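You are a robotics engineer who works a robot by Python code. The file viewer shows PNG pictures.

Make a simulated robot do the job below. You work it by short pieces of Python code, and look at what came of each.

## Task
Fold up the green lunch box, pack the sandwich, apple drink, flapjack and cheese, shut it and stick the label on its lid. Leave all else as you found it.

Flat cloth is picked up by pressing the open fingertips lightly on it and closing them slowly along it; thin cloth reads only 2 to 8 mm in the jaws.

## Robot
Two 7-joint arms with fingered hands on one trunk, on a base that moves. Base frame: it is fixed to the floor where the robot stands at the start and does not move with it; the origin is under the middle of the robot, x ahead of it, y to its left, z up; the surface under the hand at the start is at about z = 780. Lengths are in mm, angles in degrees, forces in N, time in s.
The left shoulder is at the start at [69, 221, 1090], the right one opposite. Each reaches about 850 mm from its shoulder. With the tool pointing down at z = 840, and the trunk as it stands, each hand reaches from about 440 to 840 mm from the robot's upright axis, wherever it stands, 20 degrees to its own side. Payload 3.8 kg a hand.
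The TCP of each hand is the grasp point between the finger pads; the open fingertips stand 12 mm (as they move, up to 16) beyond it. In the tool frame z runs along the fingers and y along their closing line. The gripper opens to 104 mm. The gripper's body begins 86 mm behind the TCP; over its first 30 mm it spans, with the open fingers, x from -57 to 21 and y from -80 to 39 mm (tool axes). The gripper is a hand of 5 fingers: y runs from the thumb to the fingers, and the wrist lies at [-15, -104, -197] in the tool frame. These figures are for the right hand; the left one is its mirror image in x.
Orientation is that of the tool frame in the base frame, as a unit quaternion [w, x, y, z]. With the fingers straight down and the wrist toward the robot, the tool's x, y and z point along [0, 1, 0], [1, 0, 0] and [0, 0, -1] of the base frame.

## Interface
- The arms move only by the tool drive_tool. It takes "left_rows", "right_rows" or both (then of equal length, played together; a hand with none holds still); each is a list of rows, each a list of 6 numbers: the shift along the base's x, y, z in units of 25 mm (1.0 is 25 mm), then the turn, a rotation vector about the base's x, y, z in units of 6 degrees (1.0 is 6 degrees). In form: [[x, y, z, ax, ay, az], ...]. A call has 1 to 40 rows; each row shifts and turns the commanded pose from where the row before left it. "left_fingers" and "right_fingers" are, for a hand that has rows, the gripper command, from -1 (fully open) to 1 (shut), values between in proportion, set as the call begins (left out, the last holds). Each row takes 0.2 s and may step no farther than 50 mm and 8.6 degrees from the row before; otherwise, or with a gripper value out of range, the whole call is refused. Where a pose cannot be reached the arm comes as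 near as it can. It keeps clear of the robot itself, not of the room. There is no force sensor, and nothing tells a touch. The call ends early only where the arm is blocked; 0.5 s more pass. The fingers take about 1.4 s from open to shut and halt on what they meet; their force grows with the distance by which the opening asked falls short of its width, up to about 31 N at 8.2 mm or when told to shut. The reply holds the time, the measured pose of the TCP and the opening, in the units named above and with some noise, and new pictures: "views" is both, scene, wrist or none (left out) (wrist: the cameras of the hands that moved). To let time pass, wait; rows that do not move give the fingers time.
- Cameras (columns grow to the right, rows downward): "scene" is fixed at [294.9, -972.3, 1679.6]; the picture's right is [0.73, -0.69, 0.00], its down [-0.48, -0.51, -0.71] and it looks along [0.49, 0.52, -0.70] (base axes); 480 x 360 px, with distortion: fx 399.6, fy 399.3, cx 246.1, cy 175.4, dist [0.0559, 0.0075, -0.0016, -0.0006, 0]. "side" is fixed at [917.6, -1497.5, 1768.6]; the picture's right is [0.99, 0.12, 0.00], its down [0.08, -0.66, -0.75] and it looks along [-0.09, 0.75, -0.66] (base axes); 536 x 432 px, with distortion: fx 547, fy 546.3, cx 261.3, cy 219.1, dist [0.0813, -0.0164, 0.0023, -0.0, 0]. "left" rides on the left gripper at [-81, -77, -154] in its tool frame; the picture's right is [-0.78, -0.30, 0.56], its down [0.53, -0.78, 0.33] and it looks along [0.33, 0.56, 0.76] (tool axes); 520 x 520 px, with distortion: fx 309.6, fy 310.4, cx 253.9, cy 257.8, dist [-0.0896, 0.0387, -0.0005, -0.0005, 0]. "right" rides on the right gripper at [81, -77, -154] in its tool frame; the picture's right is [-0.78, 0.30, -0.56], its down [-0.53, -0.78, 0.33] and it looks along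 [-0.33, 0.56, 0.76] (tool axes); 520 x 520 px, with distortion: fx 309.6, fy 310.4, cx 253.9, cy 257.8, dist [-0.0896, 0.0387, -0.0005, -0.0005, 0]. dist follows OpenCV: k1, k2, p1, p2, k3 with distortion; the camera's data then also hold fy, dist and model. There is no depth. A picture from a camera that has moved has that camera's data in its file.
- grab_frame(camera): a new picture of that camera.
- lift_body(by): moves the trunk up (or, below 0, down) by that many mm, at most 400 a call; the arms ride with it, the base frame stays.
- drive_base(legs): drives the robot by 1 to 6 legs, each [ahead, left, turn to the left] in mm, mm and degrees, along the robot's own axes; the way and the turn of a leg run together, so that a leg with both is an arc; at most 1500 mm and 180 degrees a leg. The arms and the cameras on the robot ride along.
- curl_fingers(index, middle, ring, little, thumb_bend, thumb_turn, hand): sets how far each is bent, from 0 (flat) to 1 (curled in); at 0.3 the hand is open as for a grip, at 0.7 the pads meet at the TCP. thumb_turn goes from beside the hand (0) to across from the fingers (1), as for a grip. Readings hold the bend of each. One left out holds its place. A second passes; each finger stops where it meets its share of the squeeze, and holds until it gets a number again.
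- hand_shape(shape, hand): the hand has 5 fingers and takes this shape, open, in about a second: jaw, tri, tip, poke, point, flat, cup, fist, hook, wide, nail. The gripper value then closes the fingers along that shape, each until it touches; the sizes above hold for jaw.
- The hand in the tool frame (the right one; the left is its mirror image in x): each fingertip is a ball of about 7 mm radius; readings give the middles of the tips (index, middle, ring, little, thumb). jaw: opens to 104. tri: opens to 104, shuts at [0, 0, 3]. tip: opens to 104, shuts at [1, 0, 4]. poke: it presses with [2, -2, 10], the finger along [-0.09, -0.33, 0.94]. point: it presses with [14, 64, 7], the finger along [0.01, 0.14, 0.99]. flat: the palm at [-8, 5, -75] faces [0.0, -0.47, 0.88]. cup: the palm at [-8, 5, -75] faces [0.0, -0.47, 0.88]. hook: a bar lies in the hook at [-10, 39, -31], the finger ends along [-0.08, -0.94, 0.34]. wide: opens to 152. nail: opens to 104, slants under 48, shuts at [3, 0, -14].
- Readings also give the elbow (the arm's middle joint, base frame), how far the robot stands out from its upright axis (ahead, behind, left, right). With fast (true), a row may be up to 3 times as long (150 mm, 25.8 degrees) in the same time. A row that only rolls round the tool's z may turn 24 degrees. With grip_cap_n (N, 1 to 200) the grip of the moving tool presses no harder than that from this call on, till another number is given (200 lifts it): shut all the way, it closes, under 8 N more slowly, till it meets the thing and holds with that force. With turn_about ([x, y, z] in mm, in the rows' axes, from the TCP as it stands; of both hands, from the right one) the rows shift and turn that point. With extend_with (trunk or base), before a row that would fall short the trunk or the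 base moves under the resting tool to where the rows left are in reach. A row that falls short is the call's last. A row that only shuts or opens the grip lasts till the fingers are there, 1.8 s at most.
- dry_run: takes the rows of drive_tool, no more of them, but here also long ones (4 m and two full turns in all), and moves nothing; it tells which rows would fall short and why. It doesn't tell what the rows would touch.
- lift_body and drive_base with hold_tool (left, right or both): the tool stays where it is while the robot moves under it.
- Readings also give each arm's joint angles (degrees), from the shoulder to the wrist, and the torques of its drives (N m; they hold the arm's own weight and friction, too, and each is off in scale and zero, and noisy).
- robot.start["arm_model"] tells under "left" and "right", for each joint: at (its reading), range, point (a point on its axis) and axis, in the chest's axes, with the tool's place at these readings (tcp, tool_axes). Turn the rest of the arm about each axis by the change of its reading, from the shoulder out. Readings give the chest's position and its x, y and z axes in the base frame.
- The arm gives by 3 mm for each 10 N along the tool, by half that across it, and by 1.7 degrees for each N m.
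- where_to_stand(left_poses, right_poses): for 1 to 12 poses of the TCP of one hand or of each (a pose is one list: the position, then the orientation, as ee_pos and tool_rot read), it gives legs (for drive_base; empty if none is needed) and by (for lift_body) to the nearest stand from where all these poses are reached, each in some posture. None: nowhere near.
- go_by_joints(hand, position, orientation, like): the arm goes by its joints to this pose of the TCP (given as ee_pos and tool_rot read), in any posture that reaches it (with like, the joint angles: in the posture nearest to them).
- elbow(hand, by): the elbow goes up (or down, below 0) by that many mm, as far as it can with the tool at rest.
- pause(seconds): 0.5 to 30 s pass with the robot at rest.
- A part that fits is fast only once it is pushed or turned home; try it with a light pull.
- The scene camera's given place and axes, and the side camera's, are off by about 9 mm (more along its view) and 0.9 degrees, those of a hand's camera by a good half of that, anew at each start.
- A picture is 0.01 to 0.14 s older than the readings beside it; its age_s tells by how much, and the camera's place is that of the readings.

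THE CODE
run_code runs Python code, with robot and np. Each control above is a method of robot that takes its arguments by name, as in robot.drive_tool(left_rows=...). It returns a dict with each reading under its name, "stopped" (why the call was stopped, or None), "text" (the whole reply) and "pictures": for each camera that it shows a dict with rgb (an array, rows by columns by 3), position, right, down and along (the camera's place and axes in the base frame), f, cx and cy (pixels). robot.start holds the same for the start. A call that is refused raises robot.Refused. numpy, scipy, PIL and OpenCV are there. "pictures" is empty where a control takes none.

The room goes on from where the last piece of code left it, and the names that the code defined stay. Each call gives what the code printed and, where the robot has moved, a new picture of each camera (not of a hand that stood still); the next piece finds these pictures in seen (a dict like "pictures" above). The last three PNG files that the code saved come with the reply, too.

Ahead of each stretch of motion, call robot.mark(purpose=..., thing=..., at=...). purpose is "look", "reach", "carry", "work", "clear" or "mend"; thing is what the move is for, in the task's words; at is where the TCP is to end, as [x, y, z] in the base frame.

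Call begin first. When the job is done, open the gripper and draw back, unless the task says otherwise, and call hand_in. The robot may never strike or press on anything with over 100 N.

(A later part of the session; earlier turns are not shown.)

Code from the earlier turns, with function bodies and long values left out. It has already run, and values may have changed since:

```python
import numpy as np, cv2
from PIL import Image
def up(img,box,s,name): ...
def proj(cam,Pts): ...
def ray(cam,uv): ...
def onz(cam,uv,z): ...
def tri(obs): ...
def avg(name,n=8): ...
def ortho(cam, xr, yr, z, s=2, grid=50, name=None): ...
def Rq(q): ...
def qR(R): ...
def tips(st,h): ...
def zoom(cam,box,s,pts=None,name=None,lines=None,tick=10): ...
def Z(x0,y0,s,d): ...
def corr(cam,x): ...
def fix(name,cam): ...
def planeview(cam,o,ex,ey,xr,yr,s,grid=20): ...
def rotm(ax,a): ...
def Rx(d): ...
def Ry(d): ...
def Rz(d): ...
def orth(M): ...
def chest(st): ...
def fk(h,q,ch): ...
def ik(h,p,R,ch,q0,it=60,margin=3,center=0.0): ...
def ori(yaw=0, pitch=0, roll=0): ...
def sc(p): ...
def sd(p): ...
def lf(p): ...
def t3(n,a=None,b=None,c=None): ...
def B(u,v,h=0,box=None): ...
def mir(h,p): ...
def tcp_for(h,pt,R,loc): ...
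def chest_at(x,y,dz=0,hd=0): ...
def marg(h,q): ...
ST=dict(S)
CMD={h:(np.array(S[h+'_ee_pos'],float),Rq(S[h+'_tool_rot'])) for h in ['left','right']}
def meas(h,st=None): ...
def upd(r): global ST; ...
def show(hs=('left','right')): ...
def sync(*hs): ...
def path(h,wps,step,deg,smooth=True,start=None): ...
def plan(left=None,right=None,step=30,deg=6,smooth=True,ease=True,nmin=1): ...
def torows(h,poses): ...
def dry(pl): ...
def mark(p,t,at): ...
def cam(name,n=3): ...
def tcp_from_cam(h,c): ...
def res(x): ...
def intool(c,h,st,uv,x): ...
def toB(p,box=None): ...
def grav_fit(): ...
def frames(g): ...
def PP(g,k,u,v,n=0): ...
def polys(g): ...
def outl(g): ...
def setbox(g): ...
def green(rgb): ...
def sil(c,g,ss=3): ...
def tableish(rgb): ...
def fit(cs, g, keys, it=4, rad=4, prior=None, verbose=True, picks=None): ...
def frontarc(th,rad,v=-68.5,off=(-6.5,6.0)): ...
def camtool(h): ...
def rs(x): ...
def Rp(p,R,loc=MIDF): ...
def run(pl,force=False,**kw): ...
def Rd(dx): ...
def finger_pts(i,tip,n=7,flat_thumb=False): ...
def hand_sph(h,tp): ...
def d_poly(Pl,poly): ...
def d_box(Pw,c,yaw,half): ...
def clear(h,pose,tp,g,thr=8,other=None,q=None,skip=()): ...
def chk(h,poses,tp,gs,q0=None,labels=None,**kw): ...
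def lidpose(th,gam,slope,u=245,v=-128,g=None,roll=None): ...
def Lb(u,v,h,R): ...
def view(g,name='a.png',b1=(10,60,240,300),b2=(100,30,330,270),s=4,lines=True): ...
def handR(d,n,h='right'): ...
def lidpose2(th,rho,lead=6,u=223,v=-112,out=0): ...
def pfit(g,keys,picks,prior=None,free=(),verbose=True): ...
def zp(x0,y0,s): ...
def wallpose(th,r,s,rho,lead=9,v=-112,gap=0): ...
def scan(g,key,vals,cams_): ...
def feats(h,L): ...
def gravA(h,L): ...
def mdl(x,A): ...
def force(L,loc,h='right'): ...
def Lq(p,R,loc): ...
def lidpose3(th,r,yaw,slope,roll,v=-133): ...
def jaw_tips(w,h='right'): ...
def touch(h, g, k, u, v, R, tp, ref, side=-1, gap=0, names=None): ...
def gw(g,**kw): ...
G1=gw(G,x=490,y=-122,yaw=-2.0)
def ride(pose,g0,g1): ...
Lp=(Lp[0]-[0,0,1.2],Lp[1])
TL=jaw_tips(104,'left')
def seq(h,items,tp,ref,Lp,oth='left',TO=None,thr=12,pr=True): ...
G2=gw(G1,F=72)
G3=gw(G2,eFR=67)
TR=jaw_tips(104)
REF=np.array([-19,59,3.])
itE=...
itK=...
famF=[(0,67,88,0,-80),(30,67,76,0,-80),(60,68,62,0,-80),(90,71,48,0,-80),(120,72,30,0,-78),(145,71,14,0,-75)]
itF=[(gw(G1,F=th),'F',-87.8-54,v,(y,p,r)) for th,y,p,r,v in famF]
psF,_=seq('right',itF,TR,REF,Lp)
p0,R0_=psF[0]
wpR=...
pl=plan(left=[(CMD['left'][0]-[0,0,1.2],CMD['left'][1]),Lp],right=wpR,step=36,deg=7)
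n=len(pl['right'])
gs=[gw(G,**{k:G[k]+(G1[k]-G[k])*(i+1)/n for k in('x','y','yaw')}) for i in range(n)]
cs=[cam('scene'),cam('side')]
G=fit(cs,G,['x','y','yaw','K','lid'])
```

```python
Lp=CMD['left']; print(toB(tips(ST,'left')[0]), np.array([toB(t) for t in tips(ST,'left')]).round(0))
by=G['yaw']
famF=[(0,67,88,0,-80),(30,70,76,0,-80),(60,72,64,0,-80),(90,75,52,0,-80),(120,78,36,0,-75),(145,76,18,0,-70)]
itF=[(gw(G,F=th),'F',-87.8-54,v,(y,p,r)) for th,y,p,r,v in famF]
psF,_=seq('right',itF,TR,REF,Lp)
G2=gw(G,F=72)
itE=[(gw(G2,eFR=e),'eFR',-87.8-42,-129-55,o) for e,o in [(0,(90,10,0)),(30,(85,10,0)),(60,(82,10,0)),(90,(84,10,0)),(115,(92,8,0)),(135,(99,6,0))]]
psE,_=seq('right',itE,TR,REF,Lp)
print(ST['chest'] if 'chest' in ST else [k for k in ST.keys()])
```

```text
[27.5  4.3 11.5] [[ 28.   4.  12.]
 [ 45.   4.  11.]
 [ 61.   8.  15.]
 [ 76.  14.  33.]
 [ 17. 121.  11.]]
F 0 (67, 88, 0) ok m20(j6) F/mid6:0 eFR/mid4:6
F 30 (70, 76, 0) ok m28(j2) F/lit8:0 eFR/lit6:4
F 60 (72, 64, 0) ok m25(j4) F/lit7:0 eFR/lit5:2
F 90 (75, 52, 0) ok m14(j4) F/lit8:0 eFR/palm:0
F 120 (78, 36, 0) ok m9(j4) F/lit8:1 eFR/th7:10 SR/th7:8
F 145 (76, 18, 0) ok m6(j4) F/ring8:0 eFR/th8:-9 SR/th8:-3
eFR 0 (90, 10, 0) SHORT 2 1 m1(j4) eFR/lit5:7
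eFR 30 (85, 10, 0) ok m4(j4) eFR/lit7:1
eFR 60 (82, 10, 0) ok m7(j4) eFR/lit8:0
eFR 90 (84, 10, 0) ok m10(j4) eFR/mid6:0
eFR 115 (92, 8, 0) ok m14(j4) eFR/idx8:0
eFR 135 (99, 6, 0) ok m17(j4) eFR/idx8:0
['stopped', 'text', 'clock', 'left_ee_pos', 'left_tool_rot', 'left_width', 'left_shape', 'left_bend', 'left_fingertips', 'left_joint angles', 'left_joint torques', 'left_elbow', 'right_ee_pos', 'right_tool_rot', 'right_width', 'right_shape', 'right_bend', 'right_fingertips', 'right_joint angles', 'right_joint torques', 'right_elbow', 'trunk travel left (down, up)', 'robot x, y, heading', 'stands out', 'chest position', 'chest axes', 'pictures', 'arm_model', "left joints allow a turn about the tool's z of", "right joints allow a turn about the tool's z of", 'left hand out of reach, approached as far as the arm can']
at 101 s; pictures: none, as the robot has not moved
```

```python
print(ST['trunk travel left (down, up)'],ST['chest position'],ST['robot x, y, heading'],ST['stands out'])
ch0=chest(ST); print(ch0)
def marg_all(h,ps,dx=0,dy=0,dz=0,q0=None):
    ch=chest(ST); ch=tuple((np.array(c)+[dx,dy,dz]) if np.array(c).shape==(3,) else c for c in ch)
    q=np.array(q0 if q0 is not None else ST[h+'_joint angles'],float); o=[]
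    for p,R in ps:
        q,ep,er,pts=ik(h,p,R,ch,q,margin=1,center=0.1); o.append('%d(j%d)'%marg(h,q)+('' if ep<1.5 else '!'))
    return ' '.join(o)
for d in [(0,0,0),(-60,0,0),(-90,0,0),(0,0,60)]:
    print(d,marg_all('right',psF+psE,*d),'| L',marg_all('left',[Lp],*d))
```

```text
[-174.0, 283.0] [65.1, -135.1, 1098.9] [35.4, -136.5, 0.2] [532.0, 358.0, 428.0, 333.0]
(array([  65.1, -135.1, 1098.9]), array([[ 1. ,  0. ,  0.2],
       [-0. ,  1. , -0. ],
       [-0.2,  0. ,  1. ]]))
(0, 0, 0) 20(j6) 28(j2) 25(j4) 14(j4) 9(j4) 6(j4) 1(j4)! 4(j4) 7(j4) 10(j4) 14(j4) 17(j4) | L 30(j6)
(-60, 0, 0) 22(j6) 28(j2) 31(j4) 21(j4) 19(j4) 18(j4) 9(j4) 15(j4) 18(j4) 22(j4) 27(j4) 30(j4) | L 29(j6)
(-90, 0, 0) 23(j6) 28(j2) 34(j2) 26(j4) 25(j4) 24(j4) 14(j4) 20(j4) 24(j4) 28(j4) 34(j4) 32(j6) | L 29(j6)
(0, 0, 60) 13(j6) 25(j6) 32(j2) 25(j4) 18(j4) 13(j4) 6(j4) 10(j4) 12(j4) 14(j4) 18(j4) 21(j4) | L 35(j6)
at 101 s; pictures: none, as the robot has not moved
```

```python
mark('reach','green lunch box',CMD['right'][0])
r=upd(robot.drive_base(legs=[[-60,0,0]],hold_tool='both')); print(r['text'].split('\n')[0], ST['robot x, y, heading'])
show(['left','right']); print(force(ST,[0,0,0],'left')[0].round(1))
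cs=[cam('scene'),cam('side')]
G=fit(cs,G,['x','y','yaw','K','lid']); setbox(G)
```

```text
clock: 103.0 [-17.0, -134.6, -0.0]
left tcp [506.2 -64.6 795.4] err [ 2.1 -4.3  7.8] rot err [-1.3 -0.6 -0.2] w 103.1 jaw bend [0.31, 0.31, 0.3, 0.33, 0.3, 0.97] 
   q [51.6, 24.0, -32.8, 88.8, 71.8, -88.8, -53.5] tq [10.19, 2.81, 1.71, 1.73, -1.26, -0.73, -0.01] elb [239.5, 186.2, 893.3]
right tcp [ 327.7 -197.3  695.2] err [ 1.7 -3.1  2.2] rot err [ 0.2 -0.  -0.6] w 101.7 jaw bend [0.31, 0.3, 0.3, 0.3, 0.3, 0.97] 
   q [-2.2, 6.7, -3.5, 71.3, 138.7, -91.5, -130.4] tq [3.44, 0.12, 1.27, 5.21, 0.73, -0.65, 0.03] elb [0.5, -387.4, 803.4]
[ -0.8   3.7 -11.6]
279 edge pts, med 0.25 {'x': 468.7, 'y': -121.5, 'yaw': -8.4, 'K': 70.3, 'lid': 6.7}
at 103 s; pictures: scene, side
```

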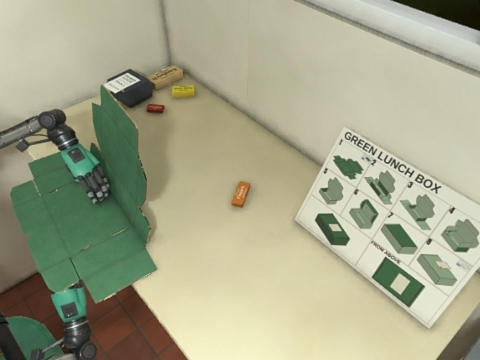

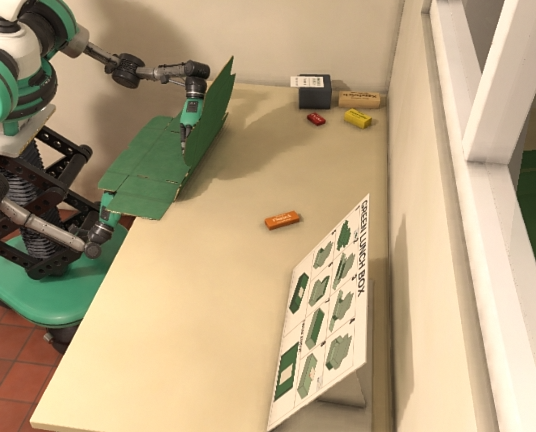

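```python
Lp=meas('left')
famF=[(0,64,88,0,-80),(15,62,82,0,-80),(30,62,76,0,-80),(45,61,69,0,-80),(60,60,62,0,-80),(75,60,54,0,-80),(90,60,46,0,-80),(105,60,38,0,-80),(120,60,30,0,-80),(133,60,22,0,-80),(145,60,15,0,-80)]
itF=[(gw(G,F=th),'F',-87.8-55,v,(y,p,r)) for th,y,p,r,v in famF]
psF,_=seq('right',itF,TR,REF,Lp)
pl=plan(right=psF[:7],step=22,deg=6); print(len(pl['right'])); dry(pl)
```

```text
F 0 (64, 88, 0) ok m22(j2) F/mid6:0 eFR/mid4:7
F 15 (62, 82, 0) ok m22(j2) F/mid6:0 eFR/lit6:6
F 30 (62, 76, 0) ok m23(j2) F/lit8:0 eFR/lit6:4
F 45 (61, 69, 0) ok m25(j2) F/lit8:0 eFR/lit6:4
F 60 (60, 62, 0) ok m22(j4) F/lit8:0 eFR/lit6:4
F 75 (60, 54, 0) ok m14(j4) F/lit8:0 eFR/lit6:5
F 90 (60, 46, 0) ok m8(j4) F/lit8:0 eFR/lit6:8
F 105 (60, 38, 0) ok m4(j4) F/lit8:0
F 120 (60, 30, 0) ok m4(j4) F/lit8:1
F 133 (60, 22, 0) ok m4(j4) F/ring8:0
F 145 (60, 15, 0) ok m6(j4) F/ring8:0
10
dry: every row is in reach
right fingertips at the last pose, as now bent (base frame): [[326.0, -175.0, 838.0], [342.0, -182.0, 838.0], [355.0, -193.0, 841.0], [360.0, -214.0, 854.0], [290.0, -249.0, 753.0]]
at 103 s; pictures: scene, side
```

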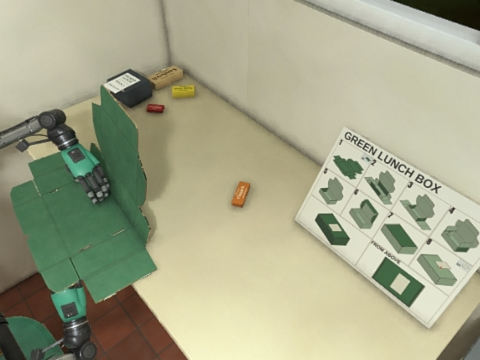

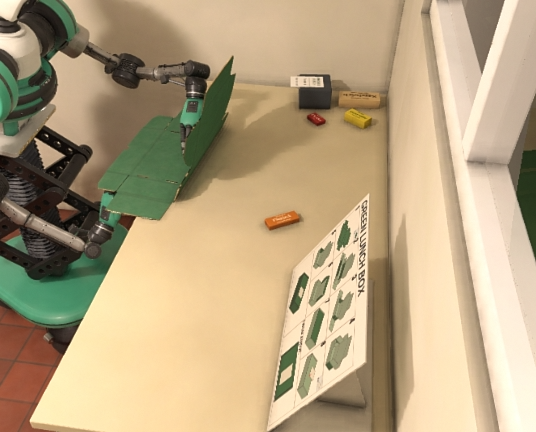

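```python
famF=[(0,64,88,55),(15,63,82,53),(30,63,76,51),(45,63,69,48),(60,63,62,46),(75,64,54,46),(90,65,46,46),(105,66,38,47),(120,66,30,50),(133,65,22,53),(145,64,15,56)]
itF=[(gw(G,F=th),'F',-87.8-r_,-76,(y,p,0)) for th,y,p,r_ in famF]
psF,_=seq('right',itF,TR,REF,Lp,thr=8)
pl=plan(right=psF[:7],step=20,deg=6)
mark('work','green lunch box',psF[-1][0])
run(pl)
show(['left','right']); print(force(ST,[0,0,0],'left')[0].round(1),force(ST,REF,'right')[0].round(1))
cs=[cam('scene'),cam('side')]
g=gw(G,F=88); g=fit(cs,g,['x','y','yaw','K','F'],rad=5); 
view(g,'a.png')
```

```text
F 0 (64, 88, 0) ok m22(j2) F/mid6:0
F 15 (63, 82, 0) ok m22(j2) F/mid5:0 eFR/lit6:7
F 30 (63, 76, 0) ok m24(j2) F/lit8:0 eFR/lit6:6
F 45 (63, 69, 0) ok m26(j2) F/lit8:0 eFR/lit6:5
F 60 (63, 62, 0) ok m26(j4) F/lit8:0 eFR/lit5:5
F 75 (64, 54, 0) ok m18(j4) F/lit8:0 eFR/lit5:4
F 90 (65, 46, 0) ok m12(j4) F/lit8:0 eFR/lit5:6
F 105 (66, 38, 0) ok m9(j4) F/lit8:0
F 120 (66, 30, 0) ok m8(j4) F/lit8:0
F 133 (65, 22, 0) ok m7(j4) F/ring8:0
F 145 (64, 15, 0) ok m8(j4) F/ring8:0
left tcp [508.8 -65.8 810. ] err [ 4.7 -5.5 22.4] rot err [-0.9 -1.5  0.2] w 102.5 jaw bend [0.29, 0.29, 0.3, 0.32, 0.25, 0.98] 
   q [53.1, 23.9, -32.6, 89.4, 71.5, -89.4, -52.2] tq [-1.46, 3.08, -3.66, -1.5, -0.65, -2.5, -0.2] elb [247.5, 194.1, 900.0]
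right tcp [ 309.4 -213.8  788.3] err [ 0.7 -2.7  1.9] rot err [ 0.4 -0.5 -0.8] w 101.7 jaw bend [0.31, 0.3, 0.31, 0.34, 0.3, 0.97] 
   q [-26.0, 36.0, -0.1, 131.7, 109.9, -41.4, -85.8] tq [4.42, 1.3, 5.05, 8.91, 1.82, 1.14, -0.01] elb [-74.9, -526.3, 885.1]
[ -6.2   0.3 -28.7] [4.4 0.9 6.4]
125 edge pts, med 1.45 {'x': 482.9, 'y': -88.7, 'yaw': -5.4, 'K': 87.0, 'F': 34.7}
at 105 s; pictures: scene, right, left, side, a.png
```

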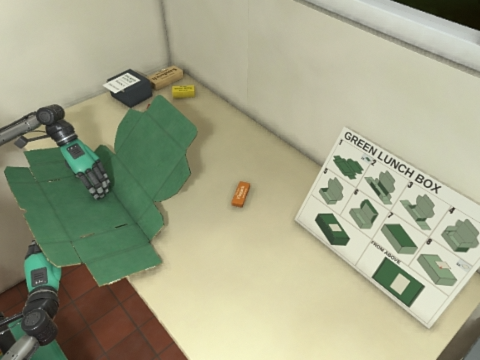

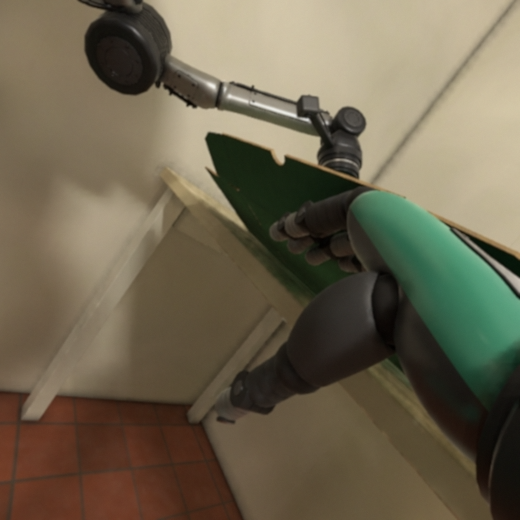

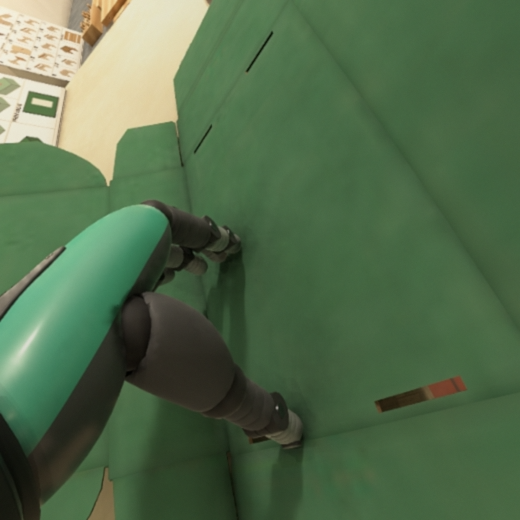

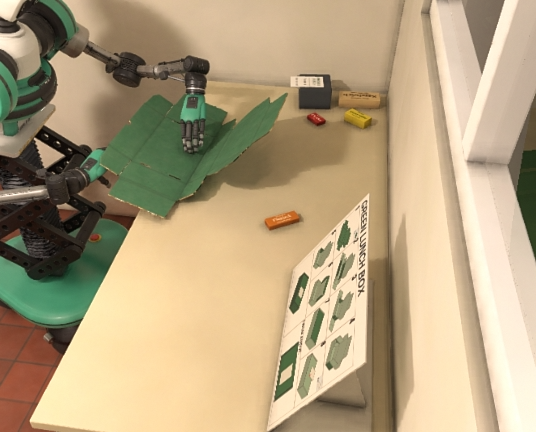

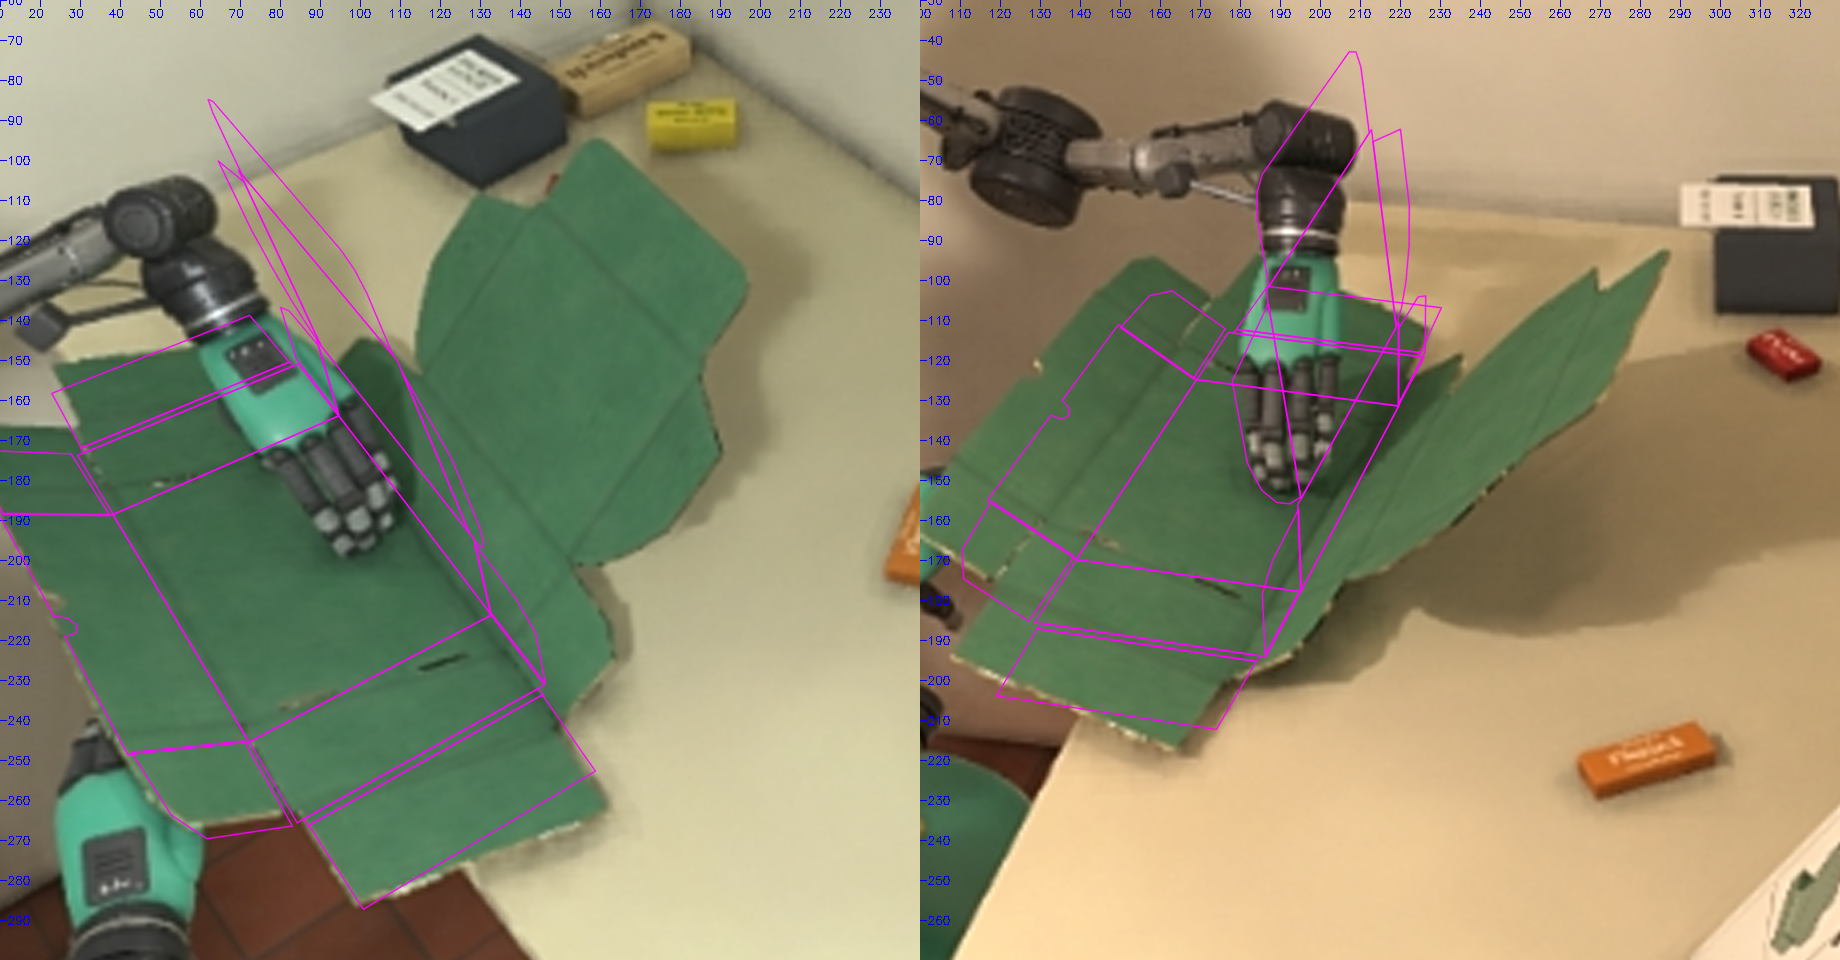

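```python
def tilt(g,a):
    # tilt about the back crease
    p=PP(g,'base',87.8,0,0); g=gw(g,ry=a); d=p-PP(g,'base',87.8,0,0); g['x']+=d[0];g['y']+=d[1];g['z']+=d[2]; return g
best=None
for a in (18,24,30,36):
  for f in (10,25,40):
    g=tilt(gw(G,F=f),a); 
    sc=0
    for c in cs:
        sl=sil(c,g,1); A=c['rgb'].astype(float); gr=((A[...,1]-A[...,0])>8)&(A[...,1]<150); tb=tableish(c['rgb']); sc+=(sl*gr).sum()-(sl*tb).sum()
    if best is None or sc>best[0]: best=(sc,a,f,g)
print(best[:3]); g=best[3]
for i in range(3): g=fit(cs,g,['x','y','z','yaw','ry','K','F','lid'],rad=5)
view(g,'a.png')
Rk,tk=frames(g)['F']; print([(Rk.T@(np.array(t)-tk)).round(0) for t in tips(ST,'right')])
Rk,tk=frames(g)['base']; print([(Rk.T@(np.array(t)-tk)).round(0) for t in tips(ST,'left')])
print(PP(g,'base',87.8,0,0),PP(G,'base',87.8,0,0))
```

```text
(np.float64(25930.0), 30, 10)
342 edge pts, med 0.51 {'x': 479.7, 'y': -121.1, 'z': 811.4, 'yaw': -6.4, 'ry': 18.2, 'K': 52.6, 'F': 13.7, 'lid': 8.5}
343 edge pts, med 0.49 {'x': 479.8, 'y': -121.0, 'z': 811.3, 'yaw': -6.4, 'ry': 18.1, 'K': 52.5, 'F': 13.8, 'lid': 8.5}
344 edge pts, med 0.49 {'x': 479.8, 'y': -121.0, 'z': 811.3, 'yaw': -6.4, 'ry': 18.1, 'K': 52.5, 'F': 13.7, 'lid': 8.6}
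[array([-140.,  -70.,  -43.]), array([-126.,  -74.,  -36.]), array([-115.,  -82.,  -27.]), array([-113., -102.,  -13.]), array([-113., -148., -126.])]
[array([26., -2.,  5.]), array([39., -1.,  9.]), array([54.,  3., 17.]), array([62.,  8., 40.]), array([ 18., 119.,   3.])]
[ 562.8 -130.3  784.1] [ 555.6 -134.3  780.8]
at 105 s; pictures: a.png
```

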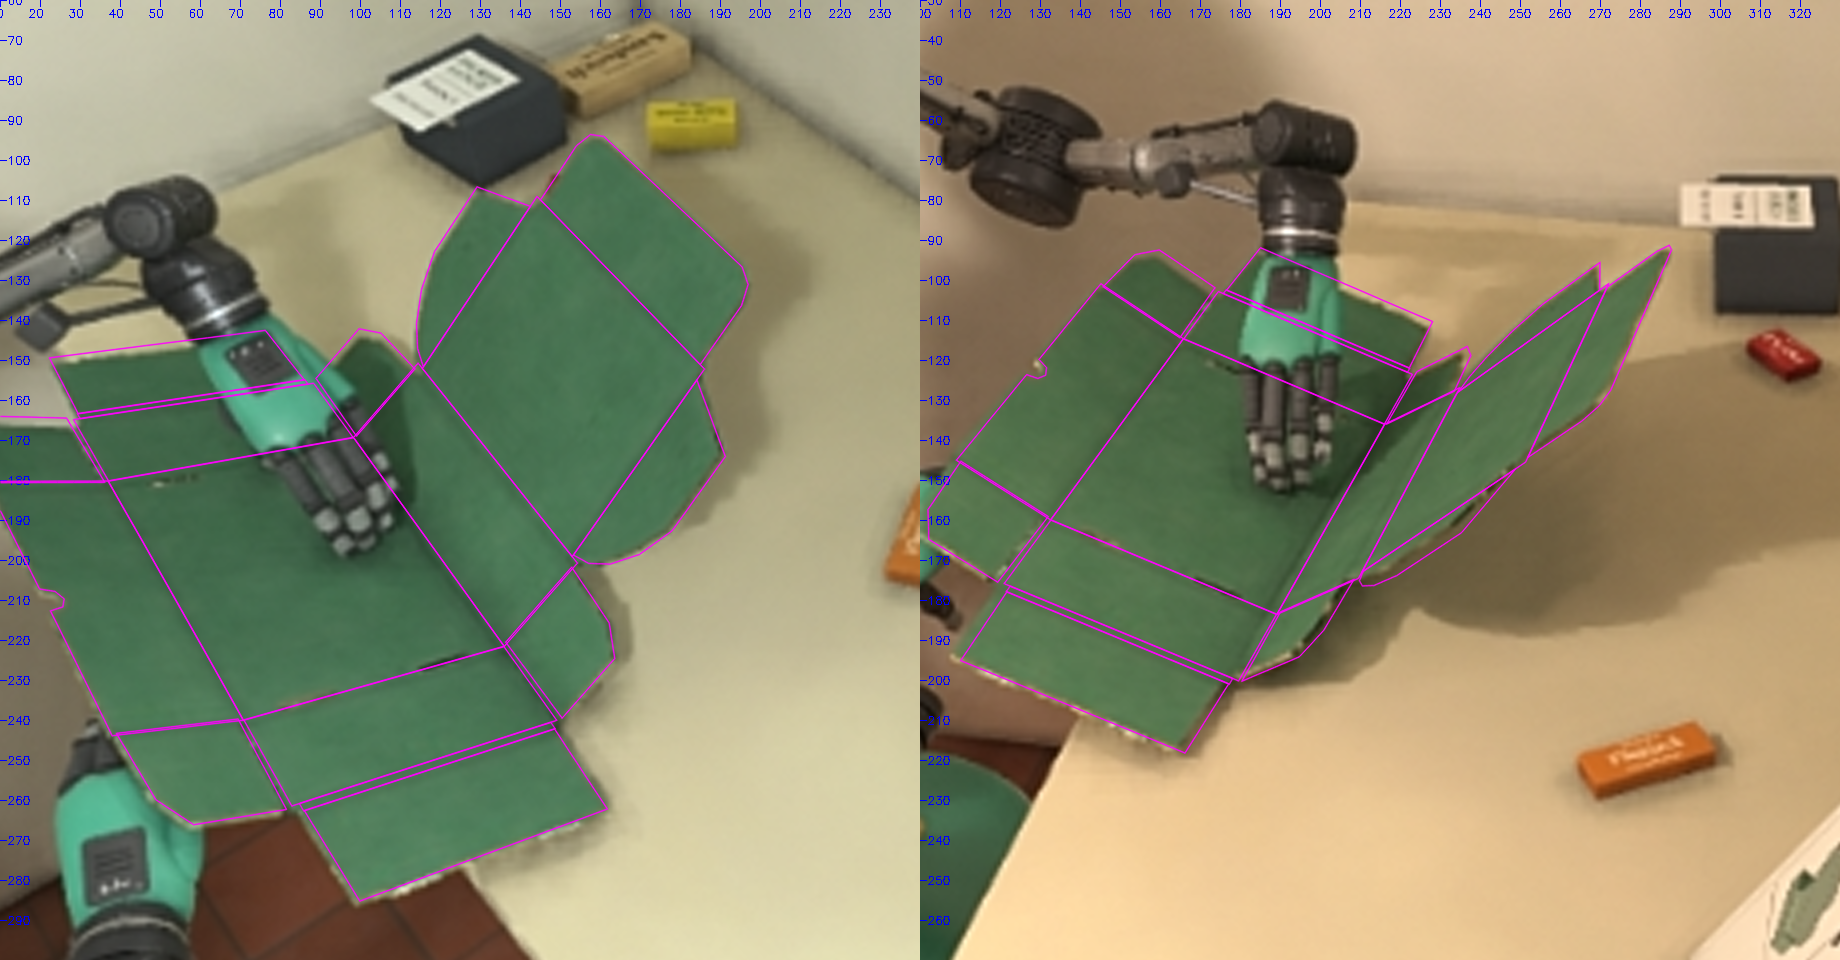

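```python
Gp=gw(G,x=475.5,y=-120.5,yaw=-6.4); setbox(Gp)
itR=[(gw(Gp,F=th),'F',-87.8-r_,-76,(y,p,0)) for th,y,p,r_ in [(55,63,64,50),(28,63,76,54),(4,63,84,57)]]
psR,_=seq('right',itR,TR,REF,Lp,pr=False)
RL=ori(Gp['yaw']-90,-0.7); pc=CMD['left'][0]
pl=plan(left=[(pc+[0,0,10],CMD['left'][1]),(B(24,62,24),CMD['left'][1]),(B(8,50,25),RL),(B(-7,42,22),RL)],right=psR,step=20,deg=6)
print(len(pl['left']))
for a,b in zip(pl['left'],pl['right']): print(toB(a[0]).round(0),toB(b[0]+b[1]@REF).round(0))
```

```text
8
[22. 63. 12.] [-126.  -74.   45.]
[22. 63. 20.] [-131.  -75.   39.]
[23. 61. 24.] [-135.  -76.   33.]
[18. 56. 25.] [-138.  -76.   26.]
[10. 51. 25.] [-141.  -76.   20.]
[ 3. 47. 25.] [-144.  -76.   11.]
[-3. 44. 23.] [-146.  -76.   -3.]
[-7. 42. 22.] [-146.  -76.  -12.]
at 105 s; pictures: none, as the robot has not moved
```

```python
pr=plan(right=psR,step=20,deg=9,ease=False)['right']; print(len(pr))
pl_=plan(left=[(B(20,60,24),CMD['left'][1]),(B(6,50,25),RL),(B(-7,42,21),RL)],step=16,deg=6,ease=False)['left']; print(len(pl_))
k=len(pr)-2
pl={'left':[(CMD['left'][0]+[0,0,3*(i+1)],CMD['left'][1]) for i in range(k)]+pl_}
pl['right']=pr+[pr[-1]]*(len(pl['left'])-len(pr))
for a,b in zip(pl['left'],pl['right']): print(toB(a[0]).round(0),toB(b[0]+b[1]@REF).round(0))
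mark('mend','green lunch box',pl['left'][-1][0])
run(pl)
show(['left','right']); print(force(ST,[0,0,0],'left')[0].round(1),force(ST,REF,'right')[0].round(1))
cs=[cam('scene'),cam('side')]
g=gw(Gp,F=7,K=66); g=fit(cs,g,['x','y','yaw','K','F','lid'],rad=6); g=fit(cs,g,['x','y','z','ry','yaw','K','F','lid']); 
view(g,'a.png')
```

```text
5
4
[22. 63. 11.] [-131.  -75.   39.]
[22. 63. 14.] [-137.  -76.   30.]
[22. 63. 17.] [-142.  -76.   18.]
[21. 61. 23.] [-145.  -76.    5.]
[14. 56. 25.] [-146.  -76.  -12.]
[ 3. 48. 25.] [-146.  -76.  -12.]
[-7. 42. 21.] [-146.  -76.  -12.]
left tcp [474.9 -79.5 806.8] err [ 1.7 -1.5  6.5] rot err [-1.3 -0.3 -0.1] w 102.8 jaw bend [0.31, 0.3, 0.3, 0.32, 0.3, 0.97] 
   q [50.8, 24.3, -33.7, 94.7, 73.9, -92.2, -53.3] tq [14.38, 0.02, 5.05, 4.36, 0.61, 0.44, -0.03] elb [236.9, 190.5, 895.5]
right tcp [ 302.5 -179.4  711.3] err [ 1.5 -0.1  2.5] rot err [ 0.2 -0.  -0.7] w 101.7 jaw bend [0.31, 0.3, 0.3, 0.32, 0.3, 0.97] 
   q [-13.6, 7.2, -4.7, 86.4, 138.3, -81.8, -132.1] tq [1.22, -0.83, 0.9, 5.65, 0.71, -0.66, 0.04] elb [-50.3, -391.5, 815.9]
[ 0.2  0.  -0.4] [0.2 0.2 0.1]
330 edge pts, med 0.44 {'x': 469.3, 'y': -127.5, 'yaw': -4.7, 'K': 55.3, 'F': 7.1, 'lid': 3.8}
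338 edge pts, med 0.32 {'x': 469.2, 'y': -130.5, 'z': 785.1, 'ry': 1.1, 'yaw': -4.6, 'K': 56.3, 'F': 1.0, 'lid': 4.0}
at 108 s; pictures: scene, right, left, side, a.png
```

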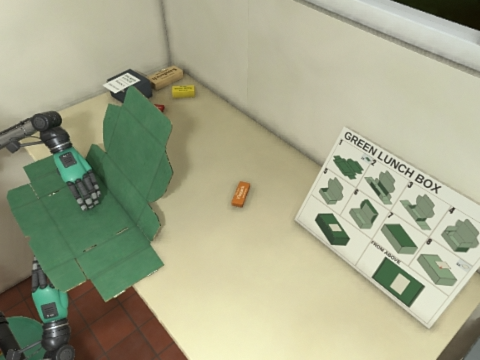

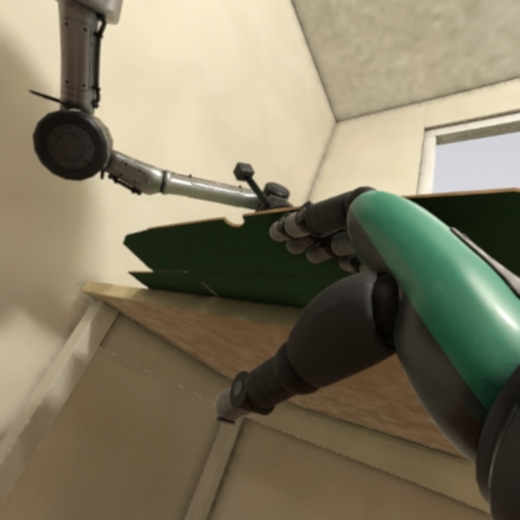

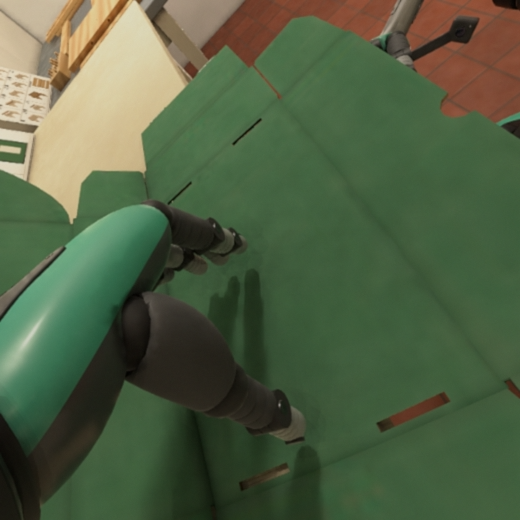

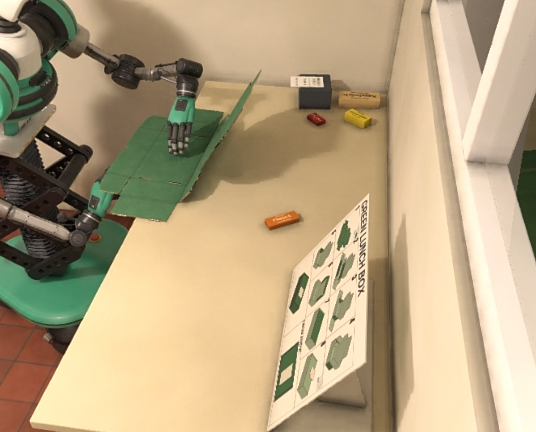

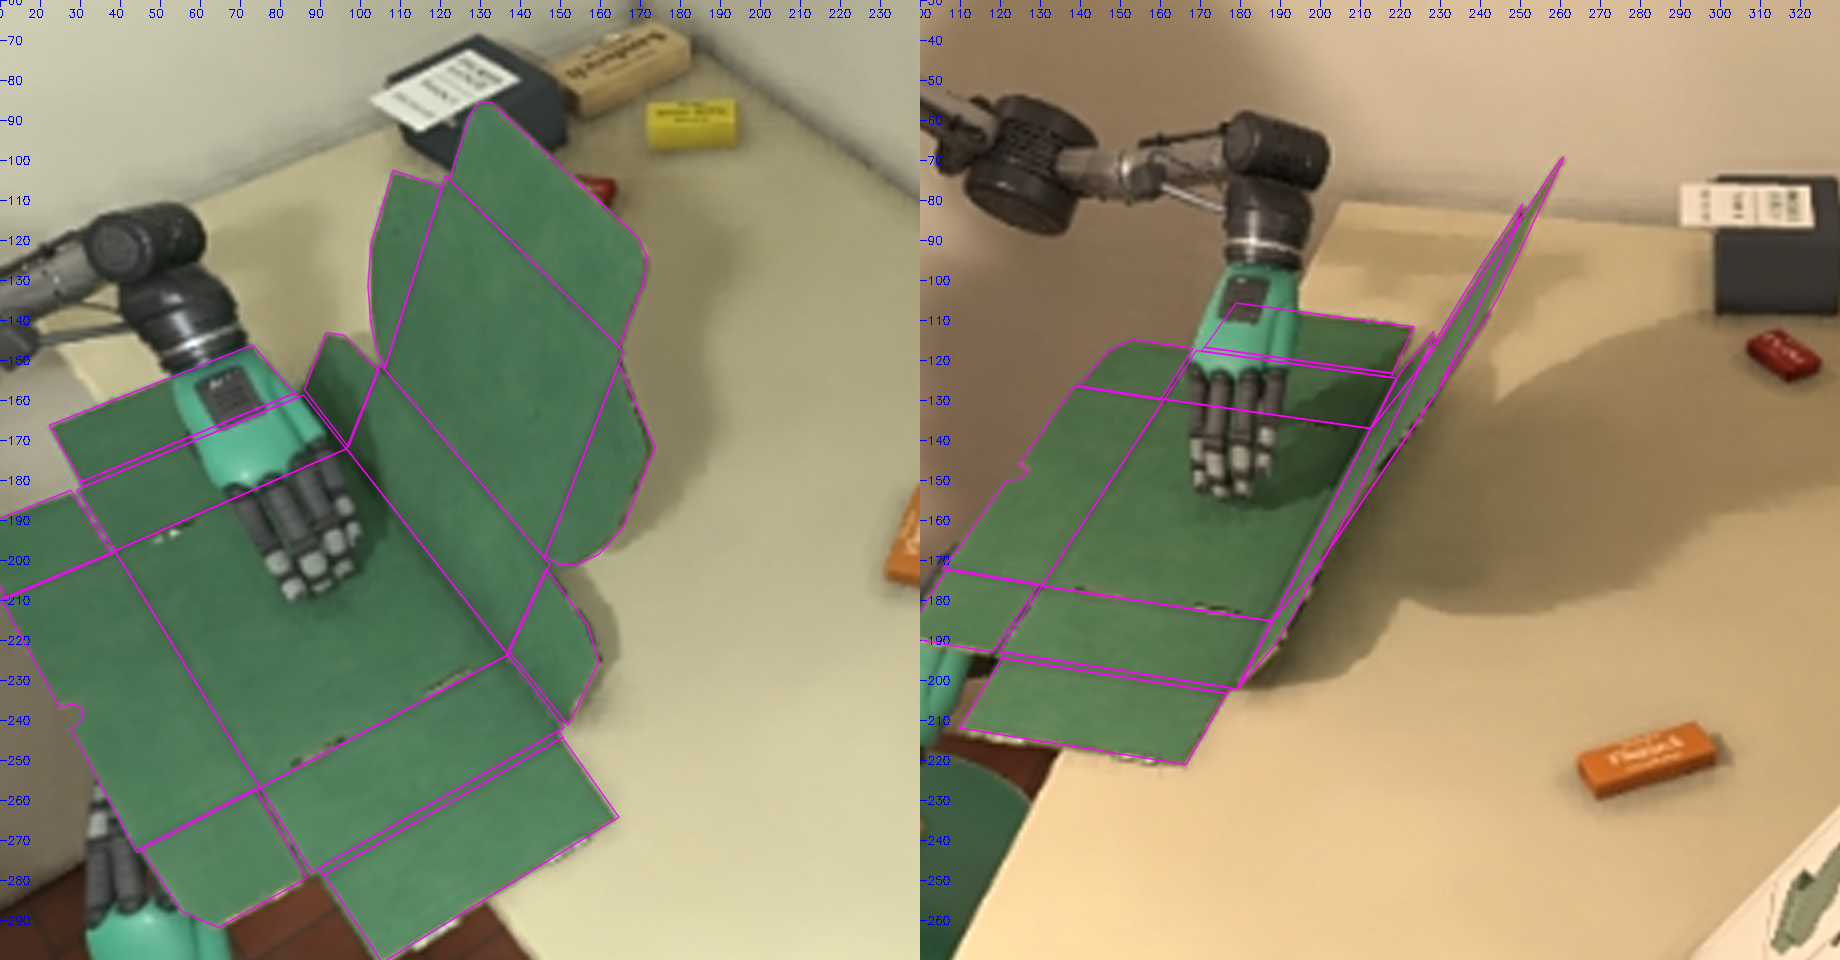

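```python
cl=cam('left'); cr=cam('right')
g=gw(g,z=780.8,ry=0,y=-127.5,F=5); g=fit(cs,g,['x','y','yaw','K','F','lid']); 
g2=fit(cs+[cl],g,['x','y','yaw','K','F','lid'],rad=6)
a=zoom(cl,(0,0,520,520),2,lines=outl(g),tick=50); b=zoom(cr,(0,0,520,520),2,lines=outl(g),tick=50)
Image.fromarray(np.hstack([a,b])).save('b.png')
print(np.array([toB(t) for t in tips(ST,'left')]).round(0))
```

```text
329 edge pts, med 0.46 {'x': 469.3, 'y': -127.4, 'yaw': -4.7, 'K': 55.2, 'F': 7.0, 'lid': 3.9}
379 edge pts, med 0.51 {'x': 469.2, 'y': -129.4, 'yaw': -4.9, 'K': 57.1, 'F': 8.6, 'lid': 1.3}
[[-11. -17.  25.]
 [  6. -19.  24.]
 [ 22. -18.  28.]
 [ 37. -16.  47.]
 [ -4. 100.  24.]]
at 108 s; pictures: none, as the robot has not moved
```

```python
import os; print(os.getcwd())
Image.fromarray(np.hstack([a,b])).save('c1.png')
```

```text
/workdir/runs/start0
at 108 s; pictures: none, as the robot has not moved
```

View /workdir/runs/start0/c1.png

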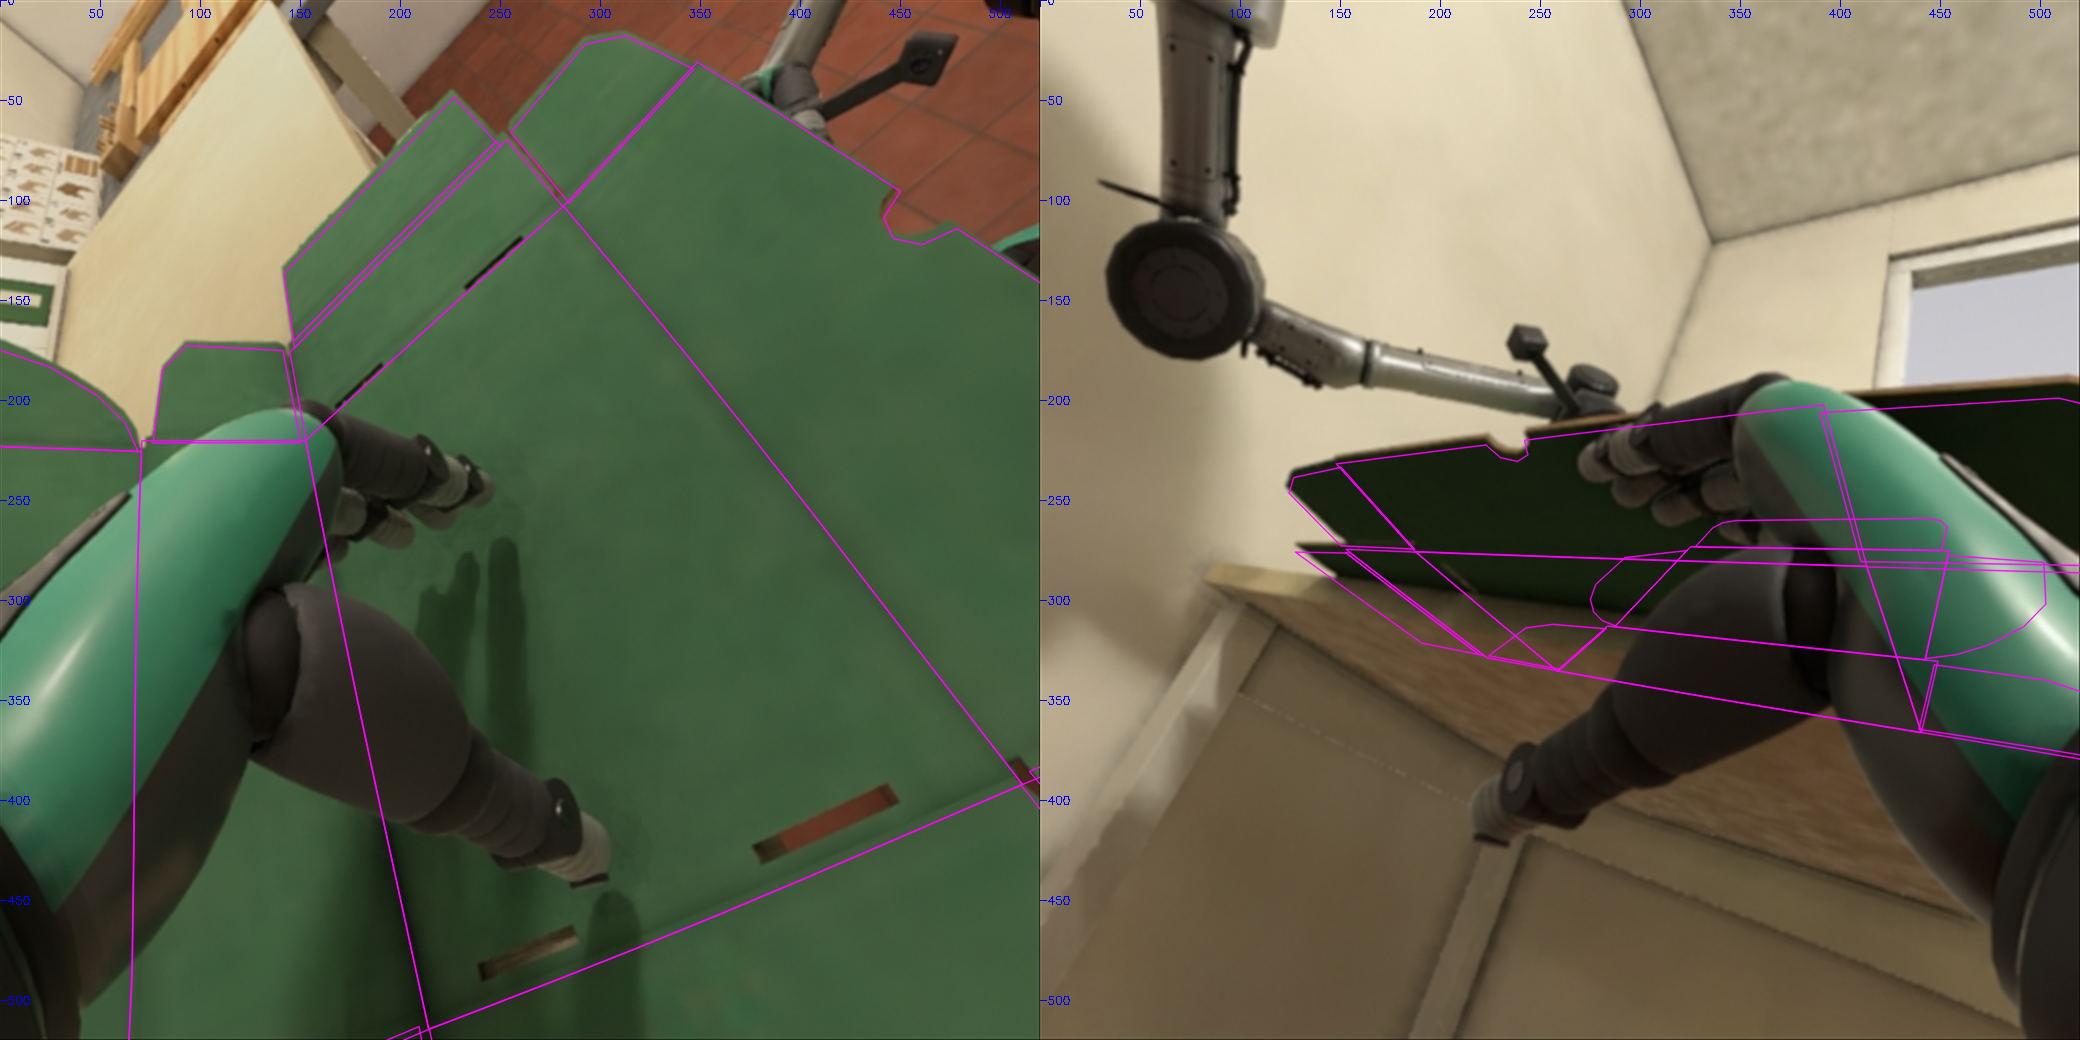

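```python
G=gw(g,y=-128.3,yaw=-4.8,K=56,F=8,lid=3); setbox(G); sync('left')
RL=ori(G['yaw']-90,-0.7,-1.5)
print((RL@TL.T).T.round(1))
pl=plan(left=[(B(-7,44,21),RL),(B(-7,44,3),RL)],step=9,deg=6,ease=False)
mark('reach','green lunch box',pl['left'][-1][0]); run(pl)
show(['left']); print(force(ST,[0,0,0],'left')[0].round(1),np.array([toB(t) for t in tips(ST,'left')]).round(0))
Lp=meas('left')
famF=[(15,63,82,57),(30,63,76,55),(45,63,69,52),(60,63,62,49),(75,64,54,47),(90,65,46,46),(105,66,38,47),(120,66,30,50),(133,65,22,53),(143,64,15,56)]
itF=[(gw(G,F=th),'F',-87.8-r_,-76,(y,p,0)) for th,y,p,r_ in famF]
psF,_=seq('right',itF,TR,REF,Lp,thr=14)
print(clear('left',Lp,TL,gw(G,F=143),thr=15))
```

```text
[[-10.6 -57.4  -3.7]
 [  5.4 -59.5  -5.1]
 [ 22.2 -61.4  -2.5]
 [ 38.5 -60.7  17.1]
 [  4.5  58.8  -0.9]]
left tcp [467.1 -87.2 791.6] err [ 1.1 -3.3  9.3] rot err [-1.9 -0.8 -0.1] w 100.9 jaw bend [0.31, 0.31, 0.3, 0.32, 0.3, 0.97] 
   q [48.8, 23.8, -34.4, 94.7, 72.9, -90.2, -52.0] tq [5.18, 2.0, -0.48, 0.8, -1.41, -0.43, -0.11] elb [231.7, 188.4, 885.6]
[  0.1  -1.  -19.9] [[-11. -17.  11.]
 [  4. -17.  11.]
 [ 22. -18.  13.]
 [ 37. -16.  31.]
 [ -6. 101.   9.]]
F 15 (63, 82, 0) ok m25(j2) F/mid6:0 eFR/lit6:7
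F 30 (63, 76, 0) ok m25(j2) F/lit8:0 eFR/lit6:6
F 45 (63, 69, 0) ok m27(j2) F/lit8:0 eFR/lit6:5
F 60 (63, 62, 0) ok m26(j4) F/lit8:0 eFR/lit5:6
F 75 (64, 54, 0) ok m19(j4) F/lit8:0 eFR/lit5:6
F 90 (65, 46, 0) ok m13(j4) F/lit8:0 eFR/lit5:7
F 105 (66, 38, 0) ok m10(j4) F/lit8:0 eFR/lit5:11
F 120 (66, 30, 0) ok m9(j4) F/lit8:0
F 133 (65, 22, 0) ok m9(j4) F/ring8:0
F 143 (64, 15, 0) ok m9(j4) F/ring8:0
base/th8:-1 F/idx4:3 table/th8:2
at 109 s; pictures: scene, left, side
```

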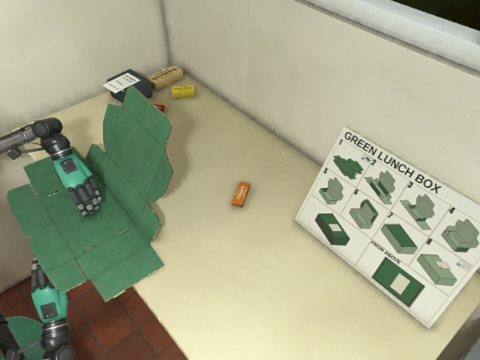

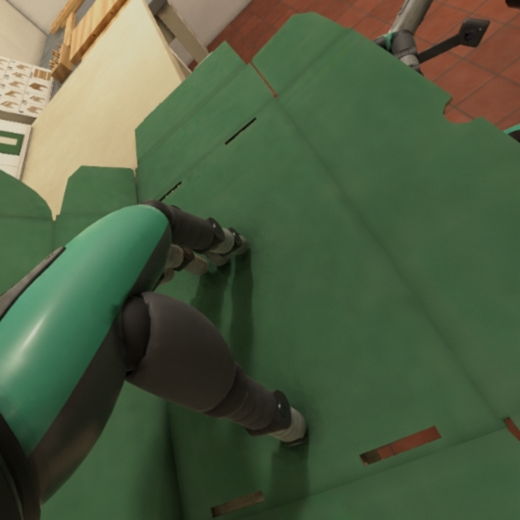

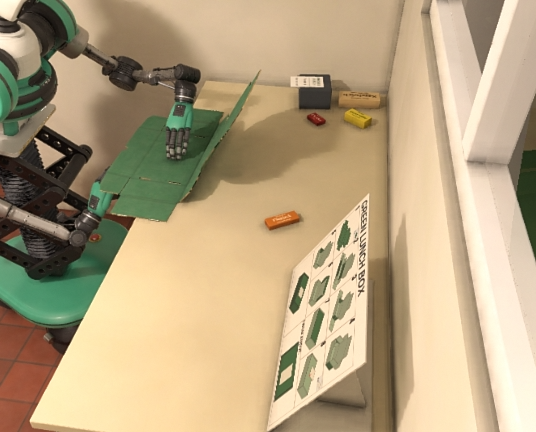

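```python
pl=plan(right=psF[:3],step=18,deg=6)
mark('work','green lunch box',psF[-1][0])
run(pl)
show(['left','right']); print(force(ST,[0,0,0],'left')[0].round(1),force(ST,REF,'right')[0].round(1))
cs=[cam('scene'),cam('side')]
g=gw(G,F=40); g['F']=float(scan(g,'F',np.arange(10,60,4),cs)); g=fit(cs,g,['x','y','yaw','K','F','ry','z'],rad=5); 
view(g,'a.png')
```

```text
left tcp [468.7 -86.8 793. ] err [ 2.7 -2.9 10.7] rot err [-2.5 -0.8  0. ] w 97.7 jaw bend [0.31, 0.29, 0.3, 0.32, 0.34, 0.97] 
   q [48.7, 23.9, -34.0, 94.8, 73.2, -89.9, -52.1] tq [4.16, 2.45, -2.36, 0.48, -1.46, -1.42, -0.01] elb [229.3, 190.2, 883.1]
right tcp [ 296.2 -207.3  748.8] err [ 1.5 -2.3  1.6] rot err [ 0.4 -0.1 -0.8] w 101.6 jaw bend [0.31, 0.3, 0.3, 0.35, 0.3, 0.97] 
   q [-24.4, 16.7, -1.1, 109.8, 132.2, -64.2, -119.3] tq [3.01, 0.54, 2.14, 9.41, 2.08, -1.22, -0.06] elb [-96.6, -438.9, 848.4]
[ -3.4   0.6 -22.3] [1.1 0.8 6.8]
339 edge pts, med 0.26 {'x': 473.6, 'y': -133.2, 'yaw': -2.8, 'K': 56.4, 'F': 39.2, 'ry': 0.4, 'z': 782.4}
at 112 s; pictures: scene, right, left, side, a.png
```

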